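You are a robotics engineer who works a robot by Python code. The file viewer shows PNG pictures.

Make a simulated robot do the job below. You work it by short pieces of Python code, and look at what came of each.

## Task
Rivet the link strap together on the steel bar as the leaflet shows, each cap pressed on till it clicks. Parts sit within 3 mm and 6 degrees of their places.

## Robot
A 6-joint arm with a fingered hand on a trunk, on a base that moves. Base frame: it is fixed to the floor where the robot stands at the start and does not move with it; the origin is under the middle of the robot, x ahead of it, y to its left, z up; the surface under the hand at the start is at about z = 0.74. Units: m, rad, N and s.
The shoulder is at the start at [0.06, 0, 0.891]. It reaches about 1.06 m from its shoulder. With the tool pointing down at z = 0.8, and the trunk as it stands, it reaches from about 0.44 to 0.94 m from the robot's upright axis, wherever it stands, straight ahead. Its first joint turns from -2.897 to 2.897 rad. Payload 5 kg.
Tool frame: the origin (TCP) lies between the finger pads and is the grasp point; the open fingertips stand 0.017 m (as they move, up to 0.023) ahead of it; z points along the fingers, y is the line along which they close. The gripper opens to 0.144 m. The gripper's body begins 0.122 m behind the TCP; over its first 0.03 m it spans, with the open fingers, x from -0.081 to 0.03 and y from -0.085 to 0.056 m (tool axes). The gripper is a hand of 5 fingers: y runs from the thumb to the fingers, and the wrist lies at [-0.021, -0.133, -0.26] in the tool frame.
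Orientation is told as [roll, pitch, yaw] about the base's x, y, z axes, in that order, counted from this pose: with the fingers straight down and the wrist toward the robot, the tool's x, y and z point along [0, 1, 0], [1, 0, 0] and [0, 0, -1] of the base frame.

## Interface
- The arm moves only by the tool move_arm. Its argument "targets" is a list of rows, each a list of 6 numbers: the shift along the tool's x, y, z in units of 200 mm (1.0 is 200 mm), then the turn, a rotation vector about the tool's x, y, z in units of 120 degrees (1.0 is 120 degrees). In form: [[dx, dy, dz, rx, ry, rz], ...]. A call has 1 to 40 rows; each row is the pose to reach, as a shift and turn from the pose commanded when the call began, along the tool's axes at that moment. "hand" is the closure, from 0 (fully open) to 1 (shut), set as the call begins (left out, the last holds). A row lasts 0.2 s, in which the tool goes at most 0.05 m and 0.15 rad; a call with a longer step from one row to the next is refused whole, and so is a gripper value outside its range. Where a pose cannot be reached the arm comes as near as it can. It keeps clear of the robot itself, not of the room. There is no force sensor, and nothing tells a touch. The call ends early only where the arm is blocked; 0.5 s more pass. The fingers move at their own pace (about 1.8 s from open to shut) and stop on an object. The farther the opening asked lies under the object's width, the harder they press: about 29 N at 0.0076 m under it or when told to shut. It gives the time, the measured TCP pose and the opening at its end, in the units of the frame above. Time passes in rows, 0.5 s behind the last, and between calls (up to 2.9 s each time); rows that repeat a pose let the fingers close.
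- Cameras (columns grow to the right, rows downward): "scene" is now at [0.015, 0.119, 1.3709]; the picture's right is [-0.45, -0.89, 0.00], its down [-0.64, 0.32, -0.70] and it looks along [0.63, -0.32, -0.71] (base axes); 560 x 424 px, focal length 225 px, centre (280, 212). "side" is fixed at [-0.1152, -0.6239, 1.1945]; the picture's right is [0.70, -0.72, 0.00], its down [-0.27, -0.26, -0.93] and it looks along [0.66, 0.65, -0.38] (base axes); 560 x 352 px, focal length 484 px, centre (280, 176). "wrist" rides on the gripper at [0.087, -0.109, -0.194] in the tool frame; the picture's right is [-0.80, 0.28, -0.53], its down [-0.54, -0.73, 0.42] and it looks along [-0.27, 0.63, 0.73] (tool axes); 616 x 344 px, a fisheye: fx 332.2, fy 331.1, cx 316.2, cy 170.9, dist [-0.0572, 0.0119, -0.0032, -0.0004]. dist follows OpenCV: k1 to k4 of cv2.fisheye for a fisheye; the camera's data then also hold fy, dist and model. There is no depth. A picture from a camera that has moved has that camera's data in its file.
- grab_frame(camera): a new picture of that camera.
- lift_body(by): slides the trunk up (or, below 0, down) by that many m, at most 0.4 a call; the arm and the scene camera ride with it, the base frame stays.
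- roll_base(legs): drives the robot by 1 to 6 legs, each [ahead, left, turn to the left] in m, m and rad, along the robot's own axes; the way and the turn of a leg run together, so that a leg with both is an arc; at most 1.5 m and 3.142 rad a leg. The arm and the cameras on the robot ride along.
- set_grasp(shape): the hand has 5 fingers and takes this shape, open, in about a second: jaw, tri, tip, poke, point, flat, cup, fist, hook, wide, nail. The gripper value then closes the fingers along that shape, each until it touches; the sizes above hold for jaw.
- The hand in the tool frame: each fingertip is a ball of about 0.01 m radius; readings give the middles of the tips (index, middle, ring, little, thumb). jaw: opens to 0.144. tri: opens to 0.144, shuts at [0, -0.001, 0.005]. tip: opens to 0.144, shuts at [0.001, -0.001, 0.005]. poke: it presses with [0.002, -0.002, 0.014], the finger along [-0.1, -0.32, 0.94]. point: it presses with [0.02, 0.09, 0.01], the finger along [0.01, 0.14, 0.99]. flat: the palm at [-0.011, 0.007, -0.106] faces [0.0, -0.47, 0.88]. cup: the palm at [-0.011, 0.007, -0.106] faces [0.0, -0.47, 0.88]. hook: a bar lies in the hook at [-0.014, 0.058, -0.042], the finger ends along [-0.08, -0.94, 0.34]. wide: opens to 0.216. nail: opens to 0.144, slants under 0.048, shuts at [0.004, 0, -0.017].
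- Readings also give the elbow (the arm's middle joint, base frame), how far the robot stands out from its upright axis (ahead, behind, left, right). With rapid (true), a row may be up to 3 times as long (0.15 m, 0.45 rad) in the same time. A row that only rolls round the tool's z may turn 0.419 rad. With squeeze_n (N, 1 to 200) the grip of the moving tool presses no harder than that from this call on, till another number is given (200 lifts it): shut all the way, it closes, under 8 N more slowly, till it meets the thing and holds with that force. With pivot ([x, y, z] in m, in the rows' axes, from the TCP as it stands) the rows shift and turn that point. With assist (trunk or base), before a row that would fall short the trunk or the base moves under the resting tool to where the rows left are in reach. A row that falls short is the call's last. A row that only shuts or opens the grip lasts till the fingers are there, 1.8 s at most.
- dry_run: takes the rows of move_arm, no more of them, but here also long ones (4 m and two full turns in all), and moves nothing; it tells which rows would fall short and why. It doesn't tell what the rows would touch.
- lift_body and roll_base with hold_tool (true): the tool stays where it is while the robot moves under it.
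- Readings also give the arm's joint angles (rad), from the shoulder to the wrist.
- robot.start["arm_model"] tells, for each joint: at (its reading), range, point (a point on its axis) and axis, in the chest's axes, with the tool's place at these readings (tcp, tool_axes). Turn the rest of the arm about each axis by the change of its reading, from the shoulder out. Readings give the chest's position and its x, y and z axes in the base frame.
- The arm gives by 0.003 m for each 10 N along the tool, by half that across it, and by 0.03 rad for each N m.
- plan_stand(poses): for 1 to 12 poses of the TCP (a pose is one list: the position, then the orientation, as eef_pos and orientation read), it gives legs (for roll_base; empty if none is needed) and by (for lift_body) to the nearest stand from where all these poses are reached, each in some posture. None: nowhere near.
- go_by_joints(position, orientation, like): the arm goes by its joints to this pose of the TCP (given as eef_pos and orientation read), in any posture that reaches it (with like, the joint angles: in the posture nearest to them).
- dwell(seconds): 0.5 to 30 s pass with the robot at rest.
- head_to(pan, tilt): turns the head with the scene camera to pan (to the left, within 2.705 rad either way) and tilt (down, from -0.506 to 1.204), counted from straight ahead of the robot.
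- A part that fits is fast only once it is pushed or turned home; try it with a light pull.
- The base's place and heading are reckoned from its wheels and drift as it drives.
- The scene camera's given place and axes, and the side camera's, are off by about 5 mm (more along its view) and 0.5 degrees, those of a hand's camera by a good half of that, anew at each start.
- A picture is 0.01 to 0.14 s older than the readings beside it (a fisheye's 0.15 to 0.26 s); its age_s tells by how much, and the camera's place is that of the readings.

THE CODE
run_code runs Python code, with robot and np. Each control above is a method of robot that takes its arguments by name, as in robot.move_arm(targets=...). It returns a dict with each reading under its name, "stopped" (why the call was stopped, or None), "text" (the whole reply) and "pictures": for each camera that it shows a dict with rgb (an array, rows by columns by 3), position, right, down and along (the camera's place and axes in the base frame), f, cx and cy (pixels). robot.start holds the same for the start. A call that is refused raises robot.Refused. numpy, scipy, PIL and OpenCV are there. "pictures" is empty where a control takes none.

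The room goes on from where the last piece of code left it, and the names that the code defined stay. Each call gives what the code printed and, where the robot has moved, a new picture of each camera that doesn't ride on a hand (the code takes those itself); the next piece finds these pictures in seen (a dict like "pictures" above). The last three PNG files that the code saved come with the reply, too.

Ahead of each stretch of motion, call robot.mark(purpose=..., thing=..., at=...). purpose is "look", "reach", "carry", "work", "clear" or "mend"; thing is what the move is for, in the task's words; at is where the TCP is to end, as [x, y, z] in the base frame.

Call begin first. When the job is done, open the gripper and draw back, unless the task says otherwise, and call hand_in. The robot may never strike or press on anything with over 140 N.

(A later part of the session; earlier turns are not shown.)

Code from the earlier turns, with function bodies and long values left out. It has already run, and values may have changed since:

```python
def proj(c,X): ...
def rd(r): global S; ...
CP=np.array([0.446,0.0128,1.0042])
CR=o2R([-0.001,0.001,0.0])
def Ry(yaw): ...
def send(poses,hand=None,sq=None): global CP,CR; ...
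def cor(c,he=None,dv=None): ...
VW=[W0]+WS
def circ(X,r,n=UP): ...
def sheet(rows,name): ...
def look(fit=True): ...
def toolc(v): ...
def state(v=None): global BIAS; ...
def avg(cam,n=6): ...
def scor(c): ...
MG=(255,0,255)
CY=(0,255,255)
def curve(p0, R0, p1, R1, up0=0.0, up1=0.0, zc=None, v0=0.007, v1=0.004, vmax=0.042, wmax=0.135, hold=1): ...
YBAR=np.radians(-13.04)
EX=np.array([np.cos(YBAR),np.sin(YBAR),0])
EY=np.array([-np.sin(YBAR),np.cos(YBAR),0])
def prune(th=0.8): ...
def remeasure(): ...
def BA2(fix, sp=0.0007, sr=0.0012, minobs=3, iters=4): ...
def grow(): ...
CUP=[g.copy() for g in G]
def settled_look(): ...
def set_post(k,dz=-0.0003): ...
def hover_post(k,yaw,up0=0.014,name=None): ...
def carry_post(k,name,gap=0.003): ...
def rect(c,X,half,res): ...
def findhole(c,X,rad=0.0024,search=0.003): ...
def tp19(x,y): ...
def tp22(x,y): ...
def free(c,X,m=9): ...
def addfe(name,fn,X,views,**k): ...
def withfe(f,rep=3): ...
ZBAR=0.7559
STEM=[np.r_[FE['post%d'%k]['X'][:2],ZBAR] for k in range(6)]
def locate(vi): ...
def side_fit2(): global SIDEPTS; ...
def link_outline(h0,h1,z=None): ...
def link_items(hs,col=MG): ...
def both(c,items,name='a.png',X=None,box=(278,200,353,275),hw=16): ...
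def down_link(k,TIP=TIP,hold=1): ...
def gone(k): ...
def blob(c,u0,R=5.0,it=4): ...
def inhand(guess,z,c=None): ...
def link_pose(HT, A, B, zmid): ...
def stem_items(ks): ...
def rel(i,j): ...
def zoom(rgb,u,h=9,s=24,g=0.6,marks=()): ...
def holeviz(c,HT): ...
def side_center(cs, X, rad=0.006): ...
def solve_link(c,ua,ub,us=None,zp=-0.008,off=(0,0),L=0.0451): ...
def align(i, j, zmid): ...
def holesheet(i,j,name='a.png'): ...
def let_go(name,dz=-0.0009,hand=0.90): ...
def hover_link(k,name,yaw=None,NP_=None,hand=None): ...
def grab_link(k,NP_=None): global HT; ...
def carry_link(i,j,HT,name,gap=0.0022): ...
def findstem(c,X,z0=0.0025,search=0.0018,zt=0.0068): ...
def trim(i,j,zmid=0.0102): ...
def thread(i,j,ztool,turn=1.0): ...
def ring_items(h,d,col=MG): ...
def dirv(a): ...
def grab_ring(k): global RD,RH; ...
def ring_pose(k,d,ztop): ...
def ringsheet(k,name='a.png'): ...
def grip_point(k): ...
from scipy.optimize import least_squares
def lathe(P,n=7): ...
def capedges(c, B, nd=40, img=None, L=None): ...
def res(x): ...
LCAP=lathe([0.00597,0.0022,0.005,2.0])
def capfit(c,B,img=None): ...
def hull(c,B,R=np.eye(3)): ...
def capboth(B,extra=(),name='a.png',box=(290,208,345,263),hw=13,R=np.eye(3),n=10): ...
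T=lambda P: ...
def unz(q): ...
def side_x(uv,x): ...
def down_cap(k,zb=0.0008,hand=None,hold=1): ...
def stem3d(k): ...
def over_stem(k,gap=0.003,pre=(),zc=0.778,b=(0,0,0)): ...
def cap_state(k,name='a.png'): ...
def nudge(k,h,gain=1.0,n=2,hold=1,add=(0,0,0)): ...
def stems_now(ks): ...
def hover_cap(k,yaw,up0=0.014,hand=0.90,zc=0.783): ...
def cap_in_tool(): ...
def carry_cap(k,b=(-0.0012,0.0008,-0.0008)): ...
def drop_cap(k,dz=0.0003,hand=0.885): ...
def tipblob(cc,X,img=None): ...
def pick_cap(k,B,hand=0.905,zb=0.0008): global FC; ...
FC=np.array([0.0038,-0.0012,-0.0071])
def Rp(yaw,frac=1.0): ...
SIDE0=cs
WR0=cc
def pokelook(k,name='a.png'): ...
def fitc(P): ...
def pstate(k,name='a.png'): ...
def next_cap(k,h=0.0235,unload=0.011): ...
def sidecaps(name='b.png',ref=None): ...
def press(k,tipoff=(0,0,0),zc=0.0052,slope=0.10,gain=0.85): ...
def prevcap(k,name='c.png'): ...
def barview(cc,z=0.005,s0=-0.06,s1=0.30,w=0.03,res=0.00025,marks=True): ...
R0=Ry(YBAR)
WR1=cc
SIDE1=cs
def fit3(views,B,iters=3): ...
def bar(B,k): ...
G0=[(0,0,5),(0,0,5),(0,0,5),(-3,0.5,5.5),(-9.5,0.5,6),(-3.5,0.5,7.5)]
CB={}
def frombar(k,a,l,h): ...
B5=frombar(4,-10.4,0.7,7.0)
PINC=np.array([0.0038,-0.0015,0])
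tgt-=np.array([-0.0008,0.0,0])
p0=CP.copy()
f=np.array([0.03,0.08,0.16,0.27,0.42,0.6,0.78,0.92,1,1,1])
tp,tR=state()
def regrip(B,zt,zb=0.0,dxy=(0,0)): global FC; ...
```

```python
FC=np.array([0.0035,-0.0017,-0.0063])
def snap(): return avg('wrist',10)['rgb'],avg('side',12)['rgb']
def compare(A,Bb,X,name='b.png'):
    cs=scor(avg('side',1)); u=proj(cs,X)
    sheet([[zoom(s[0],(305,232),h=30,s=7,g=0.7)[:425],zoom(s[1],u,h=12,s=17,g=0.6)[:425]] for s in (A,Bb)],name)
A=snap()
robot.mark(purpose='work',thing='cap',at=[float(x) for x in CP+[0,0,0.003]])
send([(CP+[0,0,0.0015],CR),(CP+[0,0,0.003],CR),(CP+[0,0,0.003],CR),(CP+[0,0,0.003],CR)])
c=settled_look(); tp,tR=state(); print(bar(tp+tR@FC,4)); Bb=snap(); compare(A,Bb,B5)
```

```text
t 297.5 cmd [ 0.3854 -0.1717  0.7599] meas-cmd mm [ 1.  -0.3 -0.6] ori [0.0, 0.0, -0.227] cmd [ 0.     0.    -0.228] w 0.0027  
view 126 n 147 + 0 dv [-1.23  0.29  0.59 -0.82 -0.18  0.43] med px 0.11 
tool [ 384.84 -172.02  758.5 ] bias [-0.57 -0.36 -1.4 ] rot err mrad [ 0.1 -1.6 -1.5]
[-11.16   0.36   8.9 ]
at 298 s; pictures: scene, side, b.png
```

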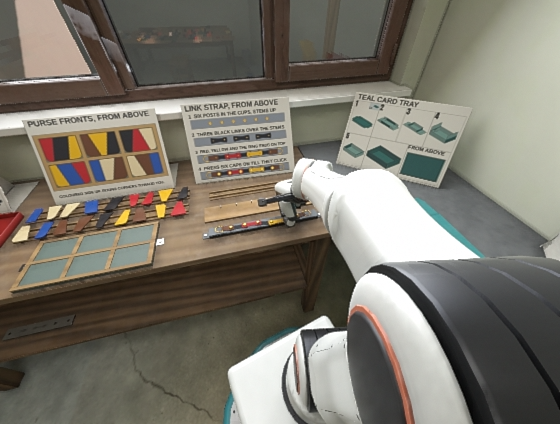

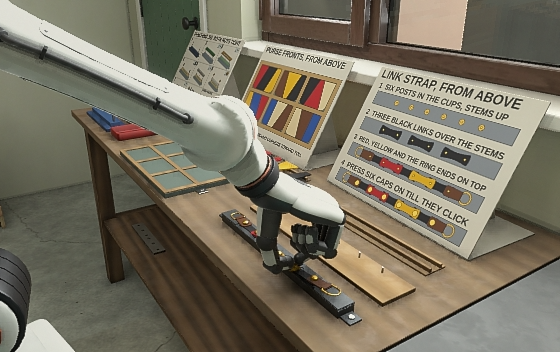

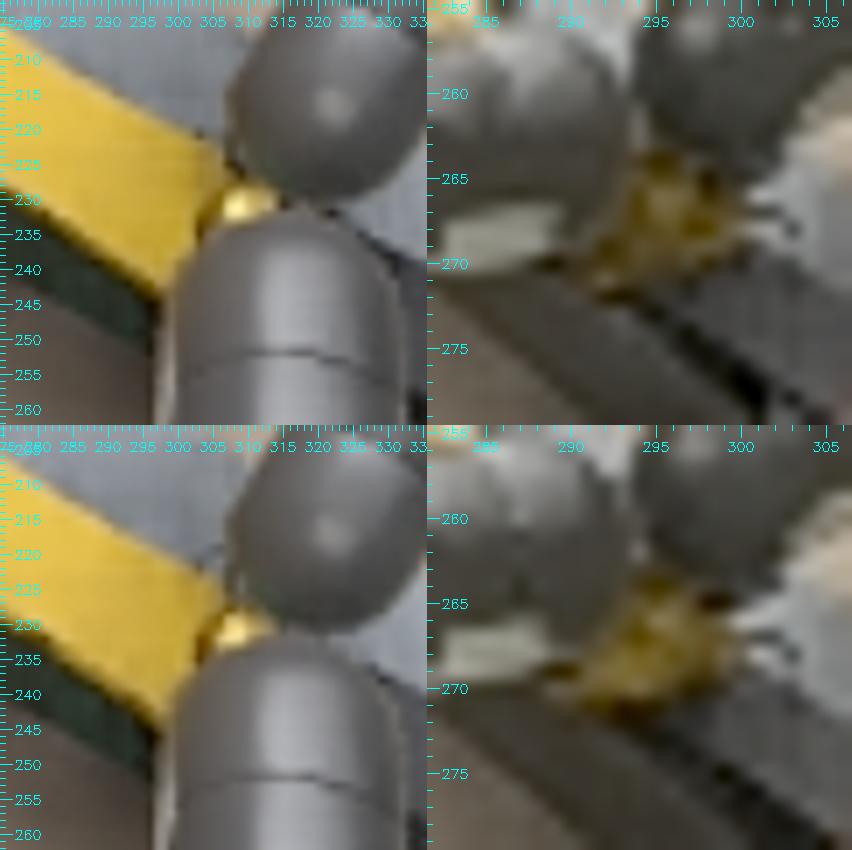

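```python
FC=np.array([0.0036,-0.0018,-0.0055])
tp,tR=toolc(VW[-1]); d=frombar(4,0,0,0)-(tp+tR@FC); d[2]=0.0005; d[:2]-=[0.0005,0.0001]; print(d*1000)
robot.mark(purpose='mend',thing='link strap',at=[float(x) for x in CP+d-[0,0,0.004]])
p0=CP.copy(); send([(p0+d*f,CR) for f in (0.2,0.5,0.8,1,1,1)])
c=settled_look(); tp,tR=state(); print(bar(tp+tR@FC,4),S['fingertips'][0],S['fingertips'][4]); Cc=snap(); compare(Bb,Cc,frombar(4,-5,0,8))
capboth(tp+tR@FC,box=(270,195,350,275),hw=17)
cc=dict(cor(c)); cc['rgb']=Cc[0]; cs=scor(avg('side',12)); sheet([[barview(cc,0.0085)],[barview(cs,0.0085)]],'c.png')
```

```text
[10.35918437 -3.09267436  0.5       ]
t 298.9 cmd [ 0.3958 -0.1748  0.7604] meas-cmd mm [ 0.8 -0.4 -0.1] ori [0.0, 0.0, -0.227] cmd [ 0.     0.    -0.228] w 0.002  
view 127 n 154 + 0 dv [ 0.12  0.87  0.97 -1.   -0.75  0.54] med px 0.1 
tool [ 394.7  -174.25  759.38] bias [-1.06  0.5  -1.02] rot err mrad [ 0.5 -1.  -1.3]
[-1.14  0.52  8.98] [0.0046, 0.0119, -0.0148] [0.0042, -0.0126, -0.0177]
at 299 s; pictures: scene, side, b.png, a.png, c.png
```

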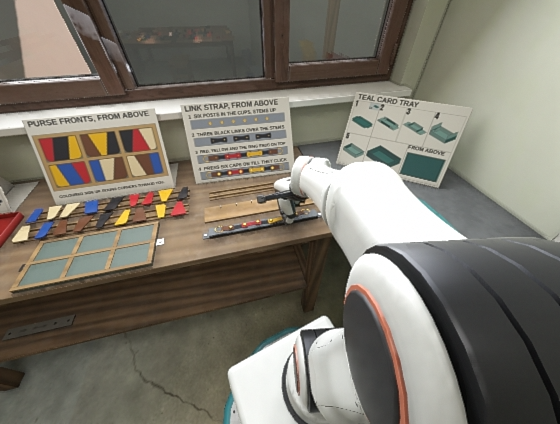

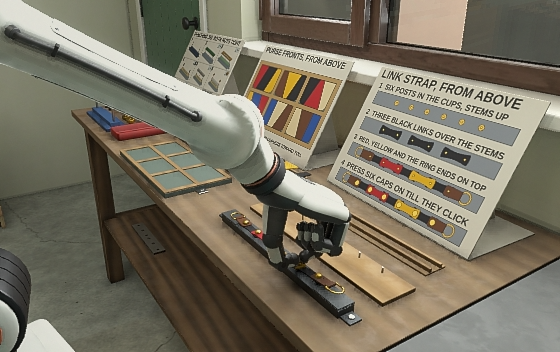

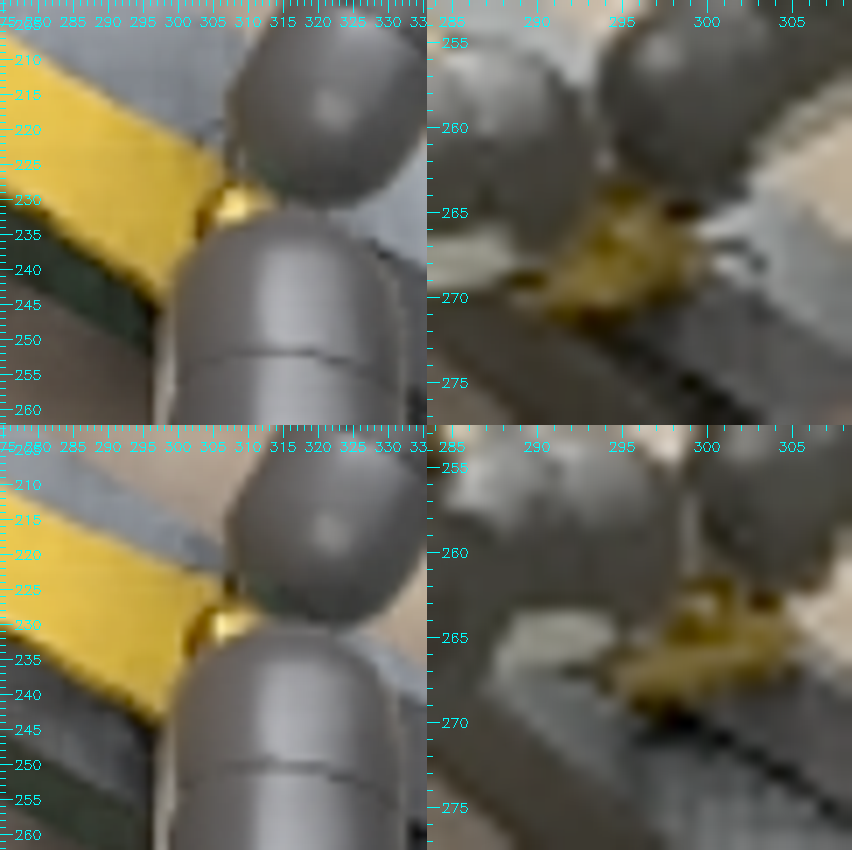

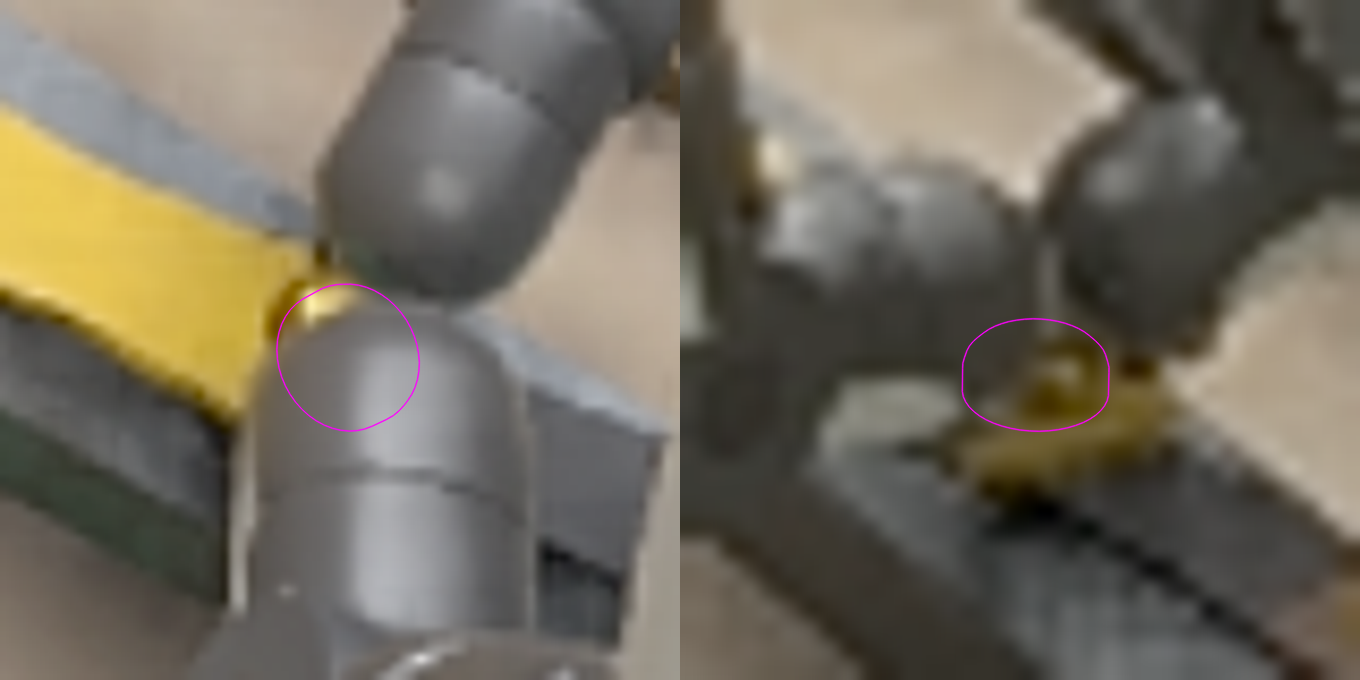

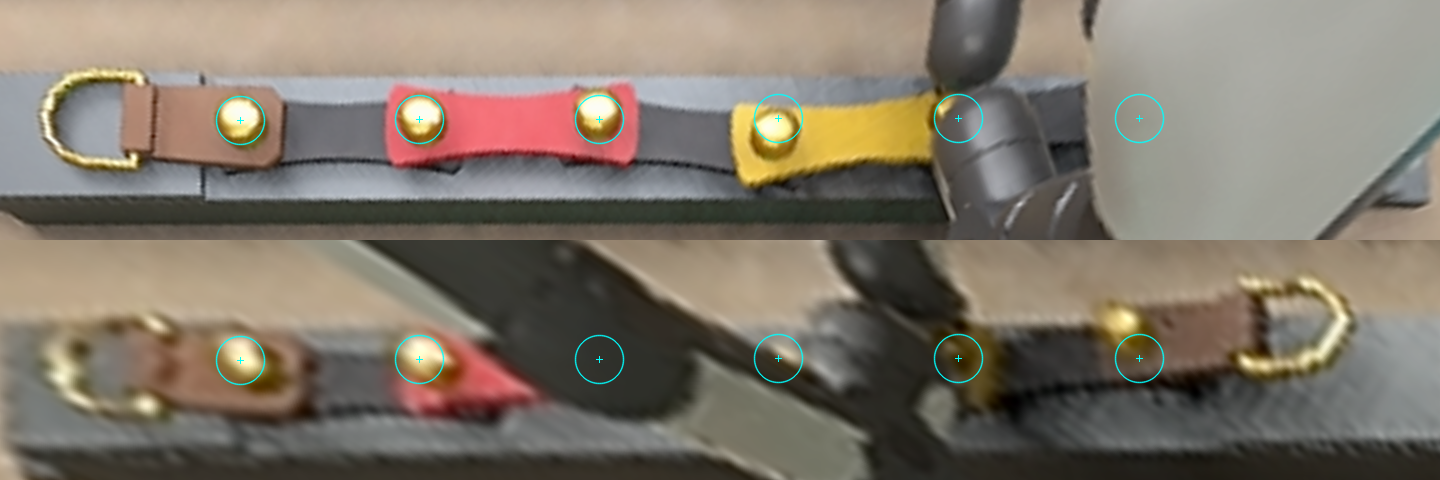

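```python
cs=scor(avg('side',20)); cc=dict(cor(VW[-1])); cc['rgb']=avg('wrist',12)['rgb']
def sidefit(cs,B):
    for it in range(3):
        E=capedges(cs,B,L=LCAP); Q=np.array([e[0] for e in E]); N=np.array([e[1] for e in E])
        g=least_squares(lambda x:(proj(cs,B+np.r_[x*1e-3,0]+LCAP)@N.T).max(0)-(Q*N).sum(1),np.zeros(2),loss='soft_l1',f_scale=0.3); B=B+np.r_[g.x*1e-3,0]
    return B
B6=sidefit(cs,frombar(5,9,4,6)); d=B6-cs['position']
for h in (6,7,8,9,10,11): 
    P=cs['position']+d*((ZBAR+h*1e-3-cs['position'][2])/d[2]); print(bar(P,5))
for h in (5,6,7,8): print('cap4',bar(capfit(cc,frombar(3,-3,1,h))[0],3))
print('cap3',bar(capfit(cc,frombar(2,0,0,5))[0],2))
sc=avg('scene',12); u=proj(sc,B6)
sheet([[zoom(cs['rgb'],proj(cs,B6)+[8,6],h=27,s=12,g=0.6,marks=[(proj(cs,hull(cs,B6)),MG),(proj(cs,circ(CUP[5],0.0069)),CY),(proj(cs,circ(CUP[4],0.0069)),CY)]),zoom(sc['rgb'],u,h=27,s=12,g=0.7)]],'a.png')
```

```text
[7.53 1.47 6.  ]
[6.61 0.3  7.  ]
[ 5.68 -0.86  8.  ]
[ 4.76 -2.03  9.  ]
[ 3.83 -3.2  10.  ]
[ 2.9  -4.36 11.  ]
cap4 [-2.46  0.75  5.  ]
cap4 [-3.02  0.94  6.  ]
cap4 [-3.57  1.15  7.  ]
cap4 [-4.12  1.3   8.  ]
cap3 [1.37 0.46 5.  ]
at 299 s; pictures: a.png
```

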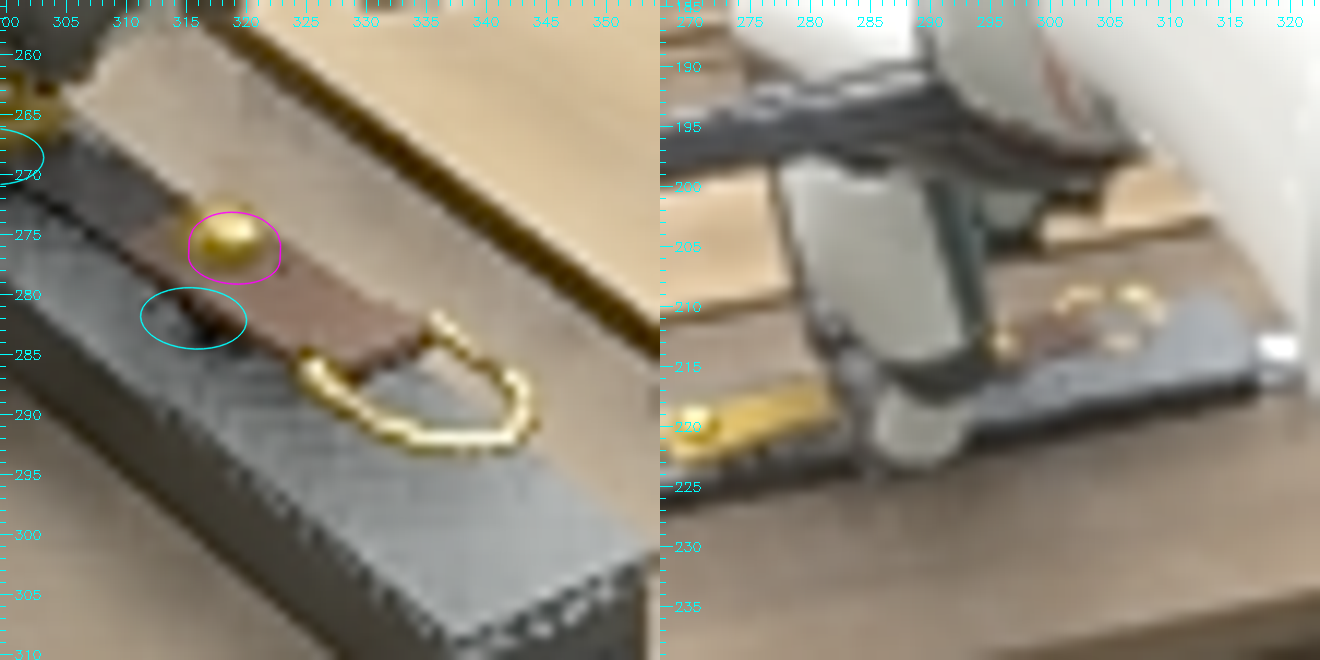

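```python
FC=np.array([0.0045,-0.0010,-0.0046])
tp,tR=toolc(VW[-1]); print(bar(tp+tR@FC,4))
dl=(0.3*EX-1.2*EY+np.array([0,0,-1.0]))*1e-3; p0=CP.copy(); Ra=CR.copy(); P=[]
for f in (0.25,0.5,0.75,1,1,1):
    R1=Ry(YBAR-np.radians(8)*f); P.append((p0+dl*f+(Ra-R1)@FC,R1))
send(P); c=settled_look(); tp,tR=state(); print(bar(tp+tR@FC,4),S['fingertips'][0],S['fingertips'][4])
capboth(tp+tR@FC,box=(270,195,350,275),hw=17)
cc=dict(cor(c)); cc['rgb']=avg('wrist',12)['rgb']; cs=scor(avg('side',16)); sheet([[barview(cc,0.0085)],[barview(cs,0.0085)]],'c.png')
```

```text
[-0.33  1.42  8.08]
t 300.5 cmd [ 0.3951 -0.1759  0.7594] meas-cmd mm [ 0.4  0.3 -0.3] ori [-0.001, -0.002, -0.367] cmd [ 0.     0.    -0.367] w 0.002  
view 128 n 141 + 0 dv [-1.07  1.46 -0.33 -1.45  0.22  1.24] med px 0.21 
tool [ 395.   -175.64  758.78] bias [-0.14  0.29 -0.61] rot err mrad [-1.8 -0.2 -0.7]
[0.9  0.23 7.47] [0.0046, 0.0119, -0.0148] [0.0042, -0.0126, -0.0177]
at 301 s; pictures: scene, side, a.png, c.png
```

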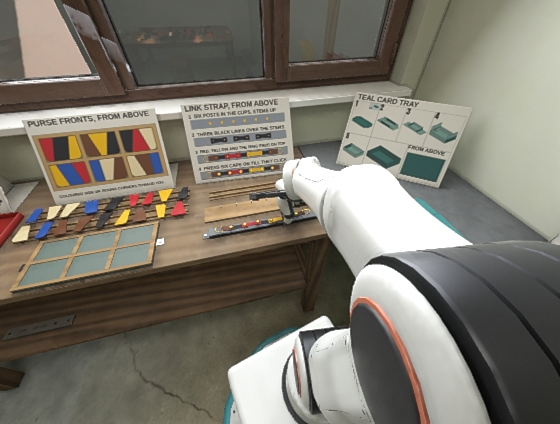

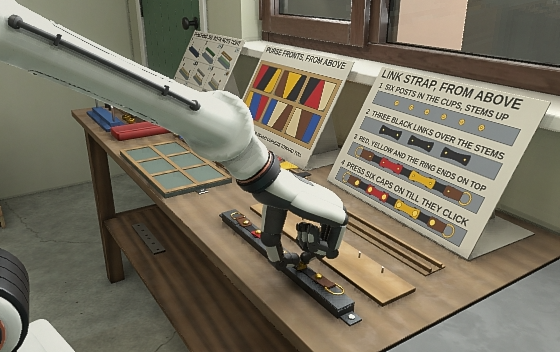

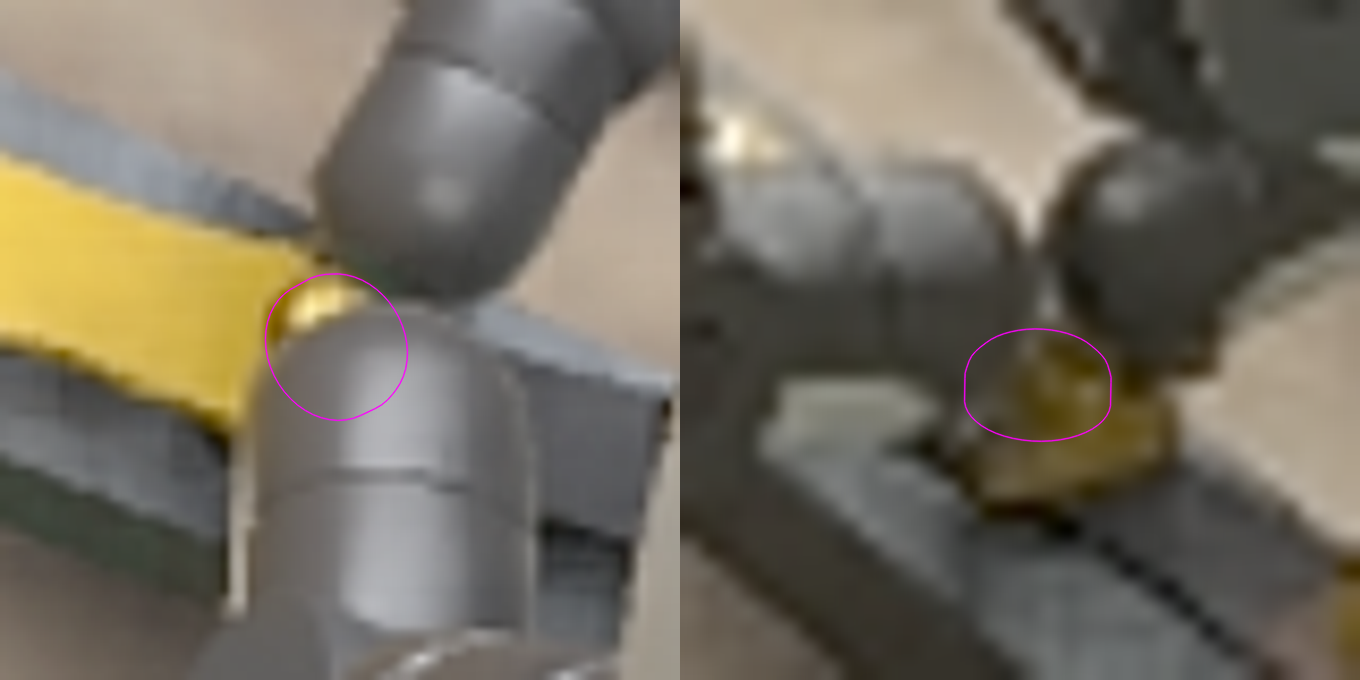

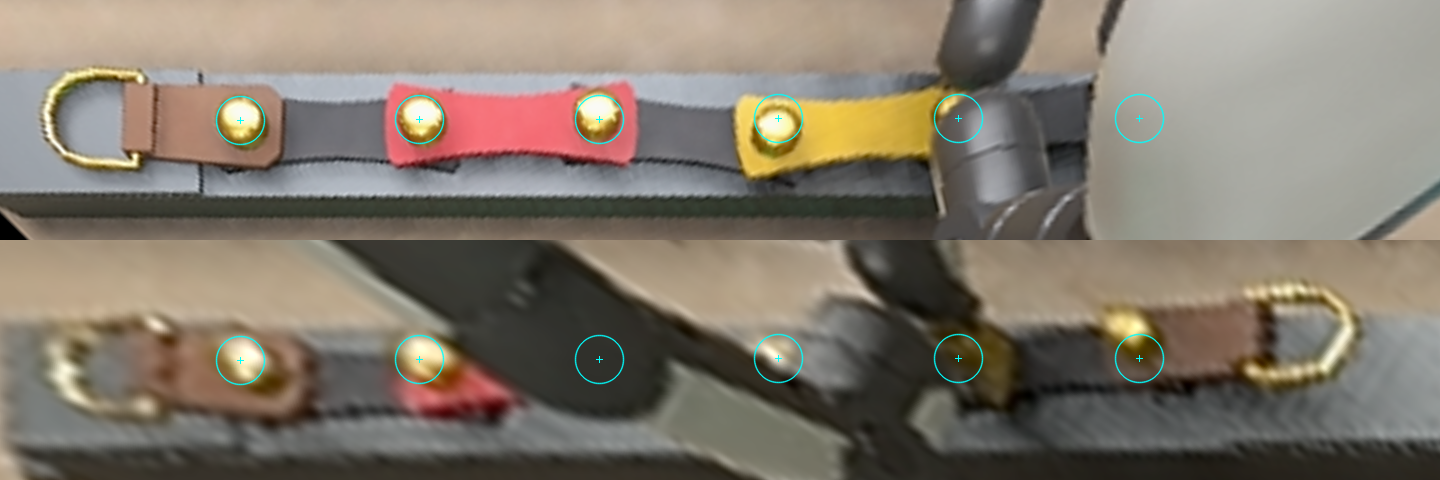

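```python
d=(-0.7*EX-0.1*EY+np.array([0,0,-3.4]))*1e-3; p0=CP.copy()
send([(p0+d*[1,1,0.3],CR),(p0+d*[1,1,0.65],CR),(p0+d,CR),(p0+d,CR),(p0+d,CR)])
c=settled_look(); tp,tR=state(); print(bar(tp+tR@FC,4),S['fingertips'][0],S['fingertips'][4])
capboth(tp+tR@FC,box=(270,195,350,275),hw=17)
cc=dict(cor(c)); cc['rgb']=avg('wrist',12)['rgb']; cs=scor(avg('side',16)); sheet([[barview(cc,0.0075)],[barview(cs,0.0075)]],'c.png')
```

```text
t 301.6 cmd [ 0.3944 -0.1759  0.756 ] meas-cmd mm [-0.1 -1.   0.6] ori [-0.001, -0.004, -0.367] cmd [ 0.     0.    -0.367] w 0.0022  
view 129 n 139 + 0 dv [-1.36  0.16 -0.87 -0.78  0.44 -0.59] med px 0.26 
tool [ 394.28 -175.79  756.87] bias [-0.15  0.09  0.87] rot err mrad [-2.6 -2.2 -0.7]
[ 0.23 -0.07  5.56] [0.0057, 0.011, -0.015] [0.0042, -0.0126, -0.0177]
at 302 s; pictures: scene, side, a.png, c.png
```

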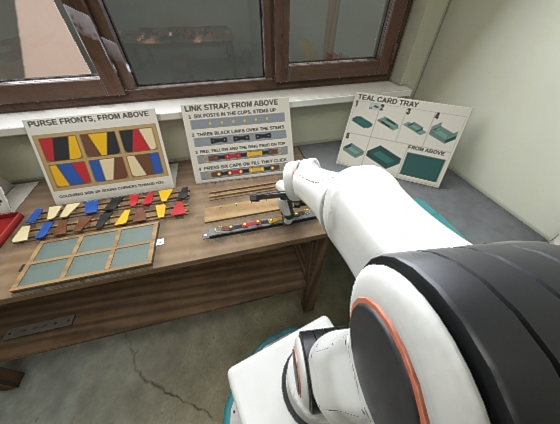

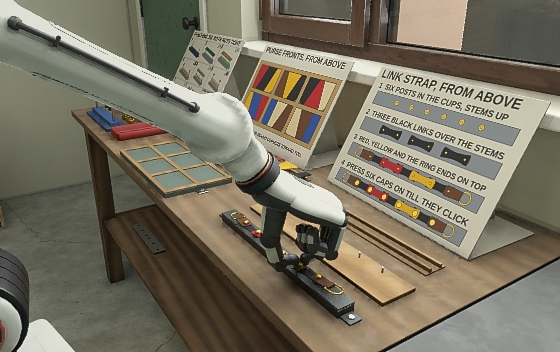

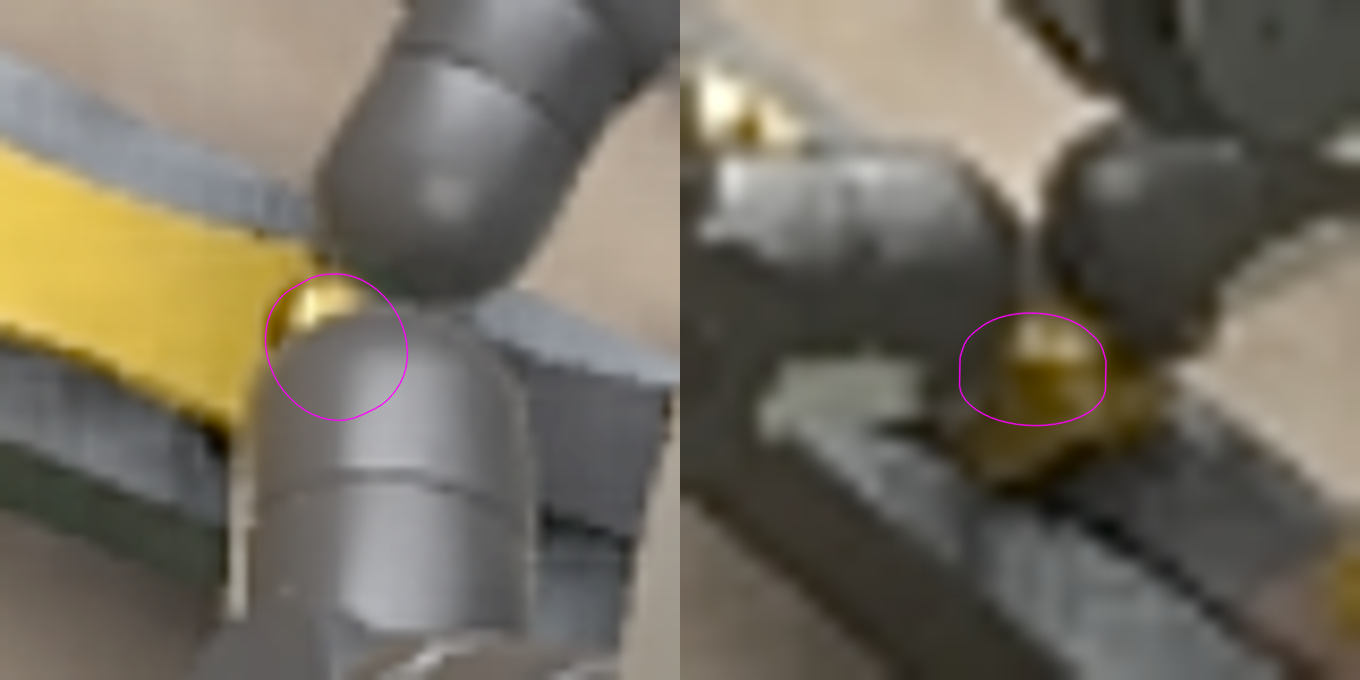

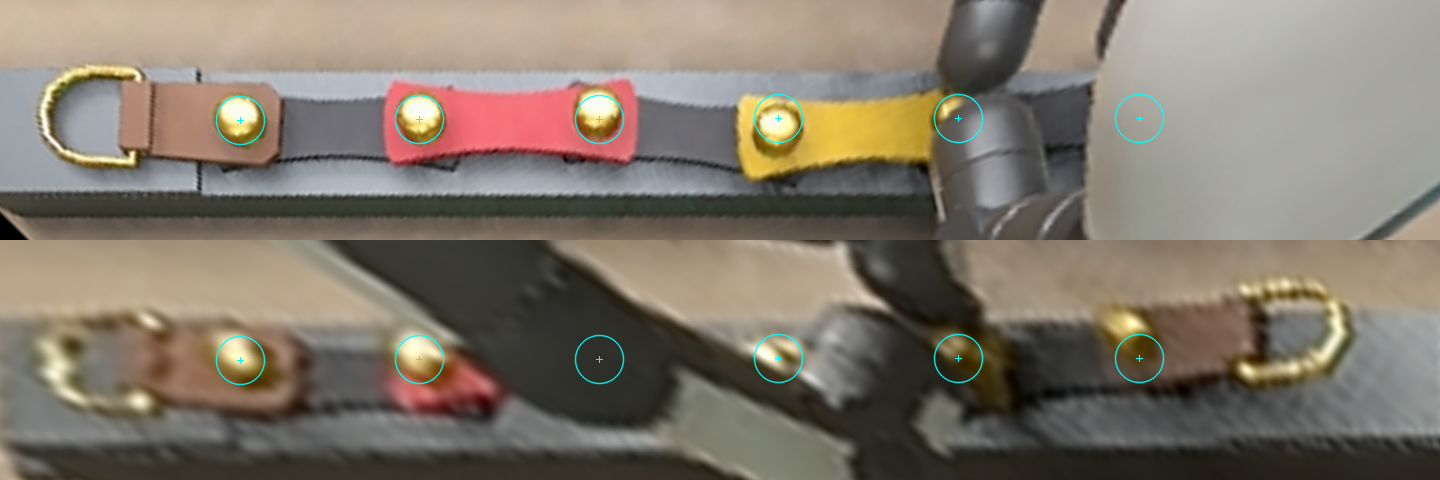

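```python
def over(B,R,hand=0.915,zt=0.769,off=(0,0,0)):
    tgt=B-R@PINC+R@np.array(off); tgt[2]=zt
    send([(CP+[0,0,0.0012],CR)]*2+curve(CP+[0,0,0.0012],CR,tgt,R,up0=0.009,zc=0.774,v0=0.005,v1=0.005,hold=2),hand=hand)
    c=settled_look(); tp,tR=state(); cc=dict(cor(c)); cc['rgb']=avg('wrist',12)['rgb']; cs=scor(avg('side',16))
    sheet([[barview(cc,0.0075)],[barview(cs,0.0075)]],'c.png'); return cc,cs
B4=frombar(3,-2.6,0.5,6.8)
robot.mark(purpose='mend',thing='link strap',at=[float(x) for x in B4-R0@PINC-[0,0,0.0068]])
cc,cs=over(B4,R0,hand=0.905,zt=0.770)
capboth(B4,box=(270,205,340,275),hw=16)
sheet([[zoom(cs['rgb'],proj(cs,frombar(k,0,0,8)),h=9,s=22,g=0.8,marks=[(proj(cs,hull(cs,frombar(k,0,0,5))),MG)]) for k in (3,4,5)]],'b.png')
```

```text
t 304.0 cmd [ 0.403  -0.1304  0.77  ] meas-cmd mm [-0.6  1.9 -1.6] ori [0.001, -0.002, -0.23] cmd [ 0.     0.    -0.228] w 0.0151  
view 130 n 202 + 0 dv [-0.39  0.09 -0.14 -1.02  0.25  0.21] med px 0.06 
tool [ 402.62 -128.06  768.6 ] bias [-0.42  2.31 -1.4 ] rot err mrad [ 0.2 -0.9 -0.8]
at 304 s; pictures: scene, side, c.png, a.png, b.png
```

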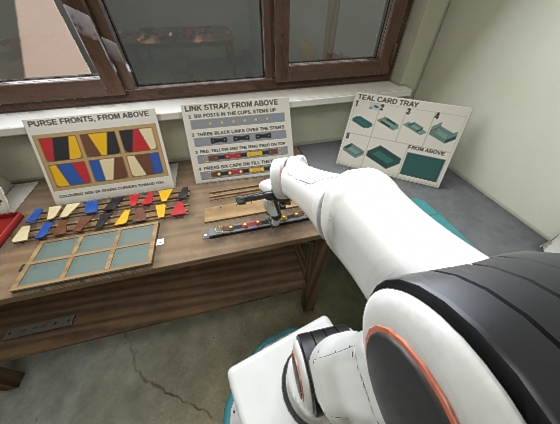

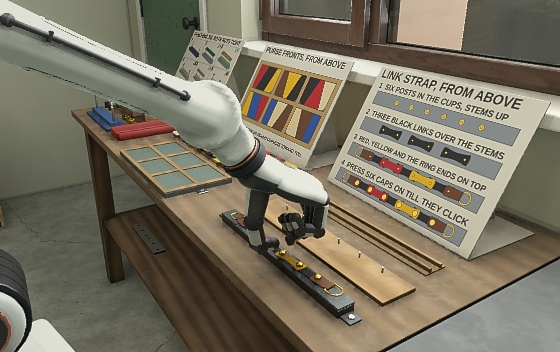

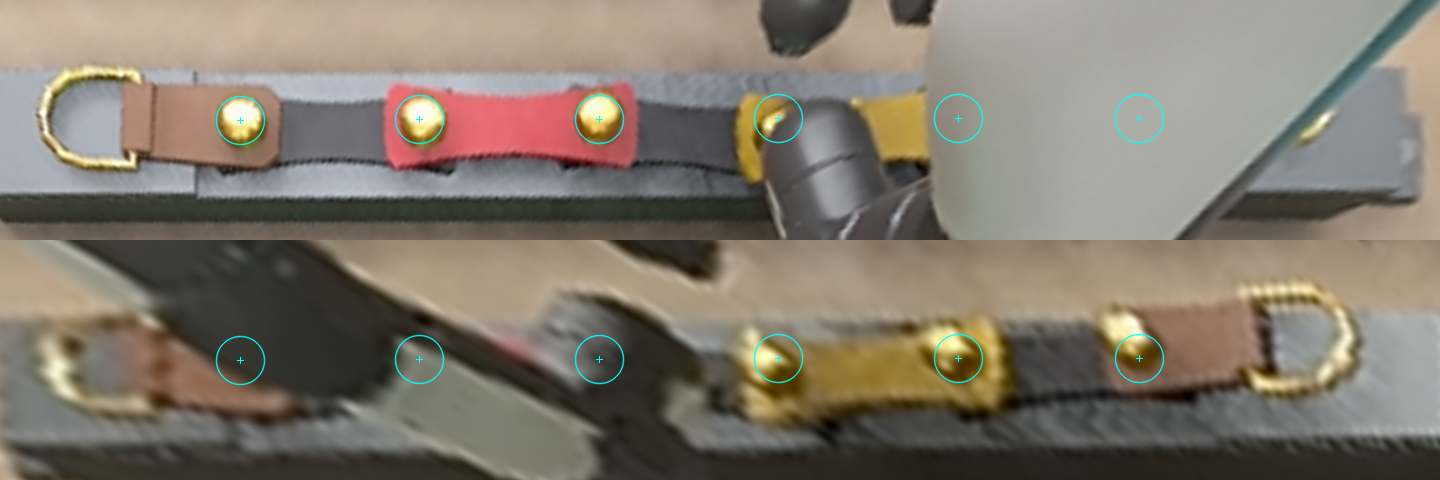

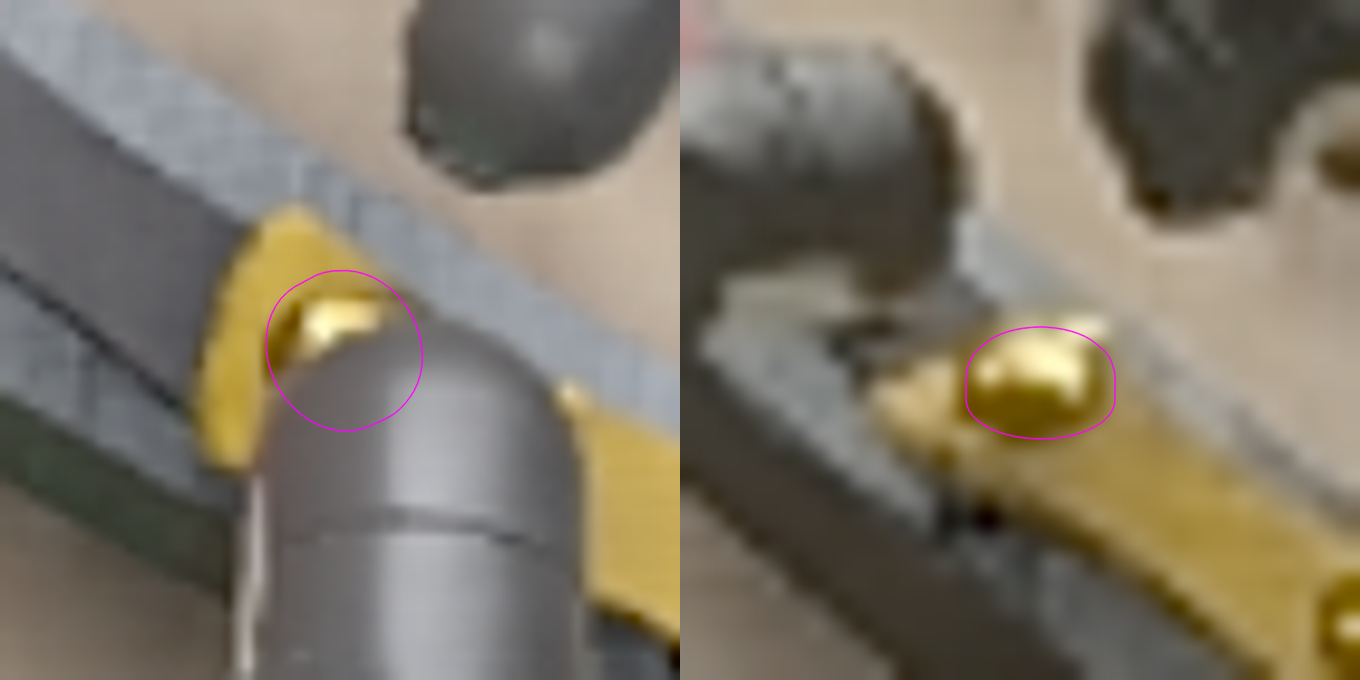

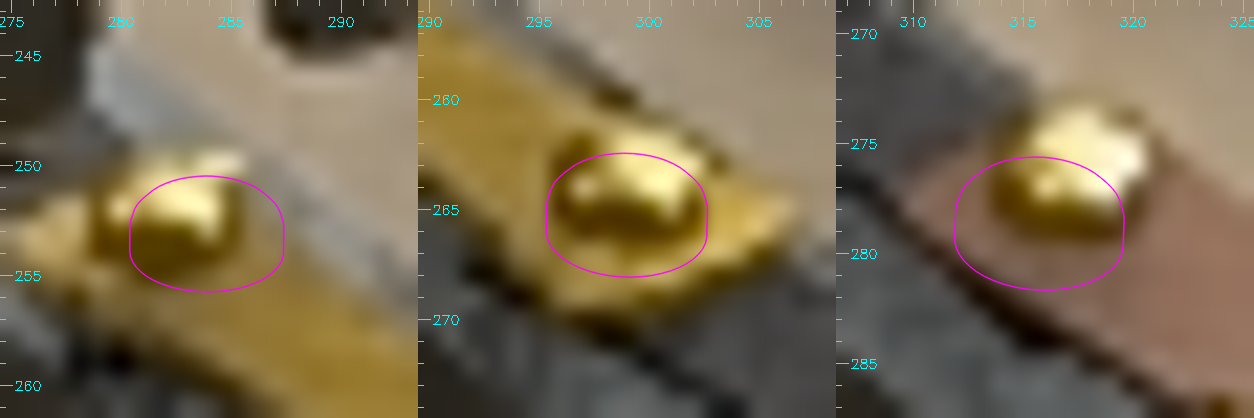

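```python
B4=frombar(3,-3.7,0.1,6.8)
tp,tR=toolc(VW[-1]); tgt=B4-tR@PINC; tgt[2]=0.7555; d=tgt-tp+[0,0.0009,-0.0005]; p0=CP.copy(); print(d*1000)
send([(p0+d*[0.7,0.7,0.35],CR),(p0+d*[1,1,0.68],CR),(p0+d*[1,1,0.9],CR),(p0+d,CR)],hand=0.93)
r=send([(CP,CR)],hand=1.0,sq=5); print(r['fingertips'][0],r['fingertips'][4])
c=look(); tp,tR=state(); F=tR.T@(B4-tp); print('cap base in tool before closing',np.round(F*1000,2))
FC=np.array([F[0],-0.0015,F[2]]); capboth(tp+tR@FC,box=(280,200,350,270),hw=15)
```

```text
[ -0.74983313  -1.55127539 -13.59866537]
t 305.3 cmd [ 0.4023 -0.1319  0.7564] meas-cmd mm [-0.9  1.6 -0.4] ori [0.001, -0.002, -0.23] cmd [ 0.     0.    -0.228] w 0.0103  
t 306.4 cmd [ 0.4023 -0.1319  0.7564] meas-cmd mm [-0.8  1.6 -0.1] ori [0.001, -0.002, -0.23] cmd [ 0.     0.    -0.228] w 0.0039  
[0.0049, 0.0111, -0.0162] [0.0031, -0.0137, -0.0174]
view 131 n 184 + 0 dv [-0.4  -0.4  -1.78  1.57  1.65 -1.46] med px 0.08 
tool [ 401.13 -129.6   756.16] bias [-1.15  2.32 -0.24] rot err mrad [ 1.1 -0.9 -2.3]
cap base in tool before closing [ 3.09 -0.58 -6.54]
at 308 s; pictures: scene, side, a.png
```

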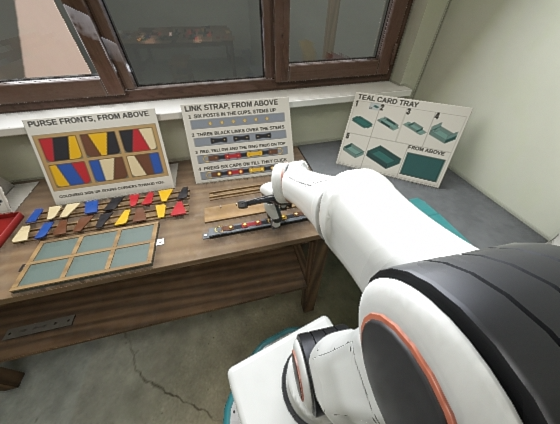

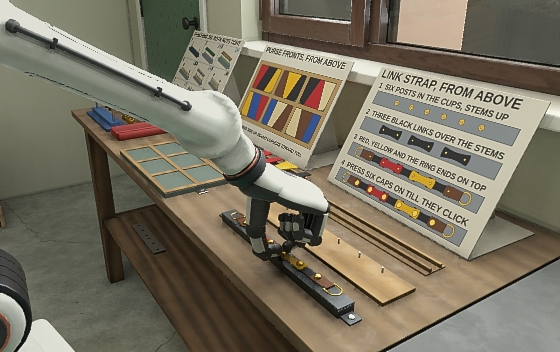

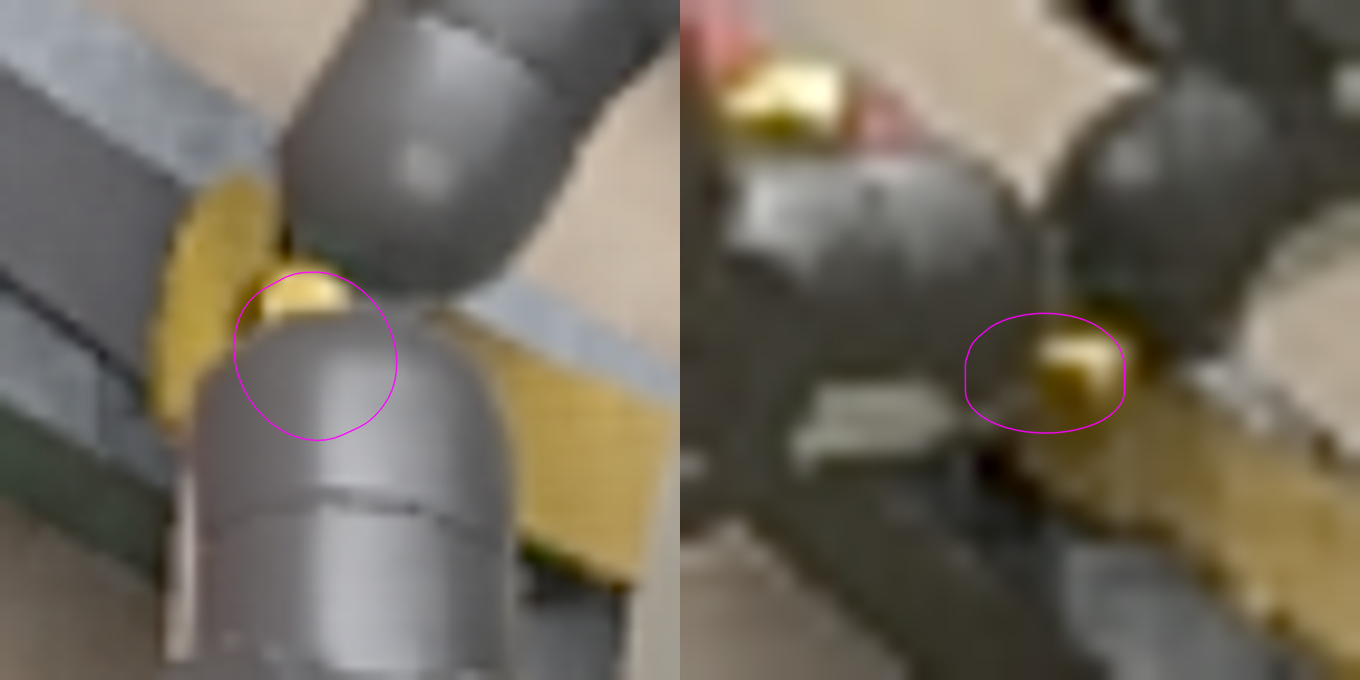

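```python
FC=np.array([0.00355,-0.0007,-0.0065]); A=snap()
tp,tR=toolc(VW[-1]); print(bar(tp+tR@FC,3)); d=frombar(3,0,0,0)-(tp+tR@FC); d[2]=0.0024; d[:2]+=[-0.0002,0.0006]; p0=CP.copy()
send([(p0+d*[0,0,0.6],CR),(p0+d*[0.3,0.3,1],CR),(p0+d*[0.7,0.7,1],CR),(p0+d,CR),(p0+d,CR),(p0+d,CR)])
c=settled_look(); tp,tR=state(); print(bar(tp+tR@FC,3),S['fingertips'][0],S['fingertips'][4]); Bb=snap(); compare(A,Bb,frombar(3,-2,0,8))
capboth(tp+tR@FC,box=(280,200,350,270),hw=15)
cc=dict(cor(c)); cc['rgb']=Bb[0]; cs=scor(avg('side',16)); sheet([[barview(cc,0.0075)],[barview(cs,0.0075)]],'c.png')
```

```text
[-3.82  0.56  6.76]
t 309.6 cmd [ 0.4057 -0.1327  0.7588] meas-cmd mm [-1.2  1.  -0.6] ori [0.001, -0.002, -0.23] cmd [ 0.     0.    -0.228] w 0.0024  
view 132 n 189 + 0 dv [-0.12  0.7  -0.46 -1.74  0.16  1.7 ] med px 0.07 
tool [ 403.74 -131.39  757.88] bias [-1.94  1.34 -0.92] rot err mrad [ 1.8 -0.6 -1.5]
[-0.88 -0.6   8.48] [0.0049, 0.0111, -0.0162] [0.0025, -0.0109, -0.0191]
at 310 s; pictures: scene, side, b.png, a.png, c.png
```

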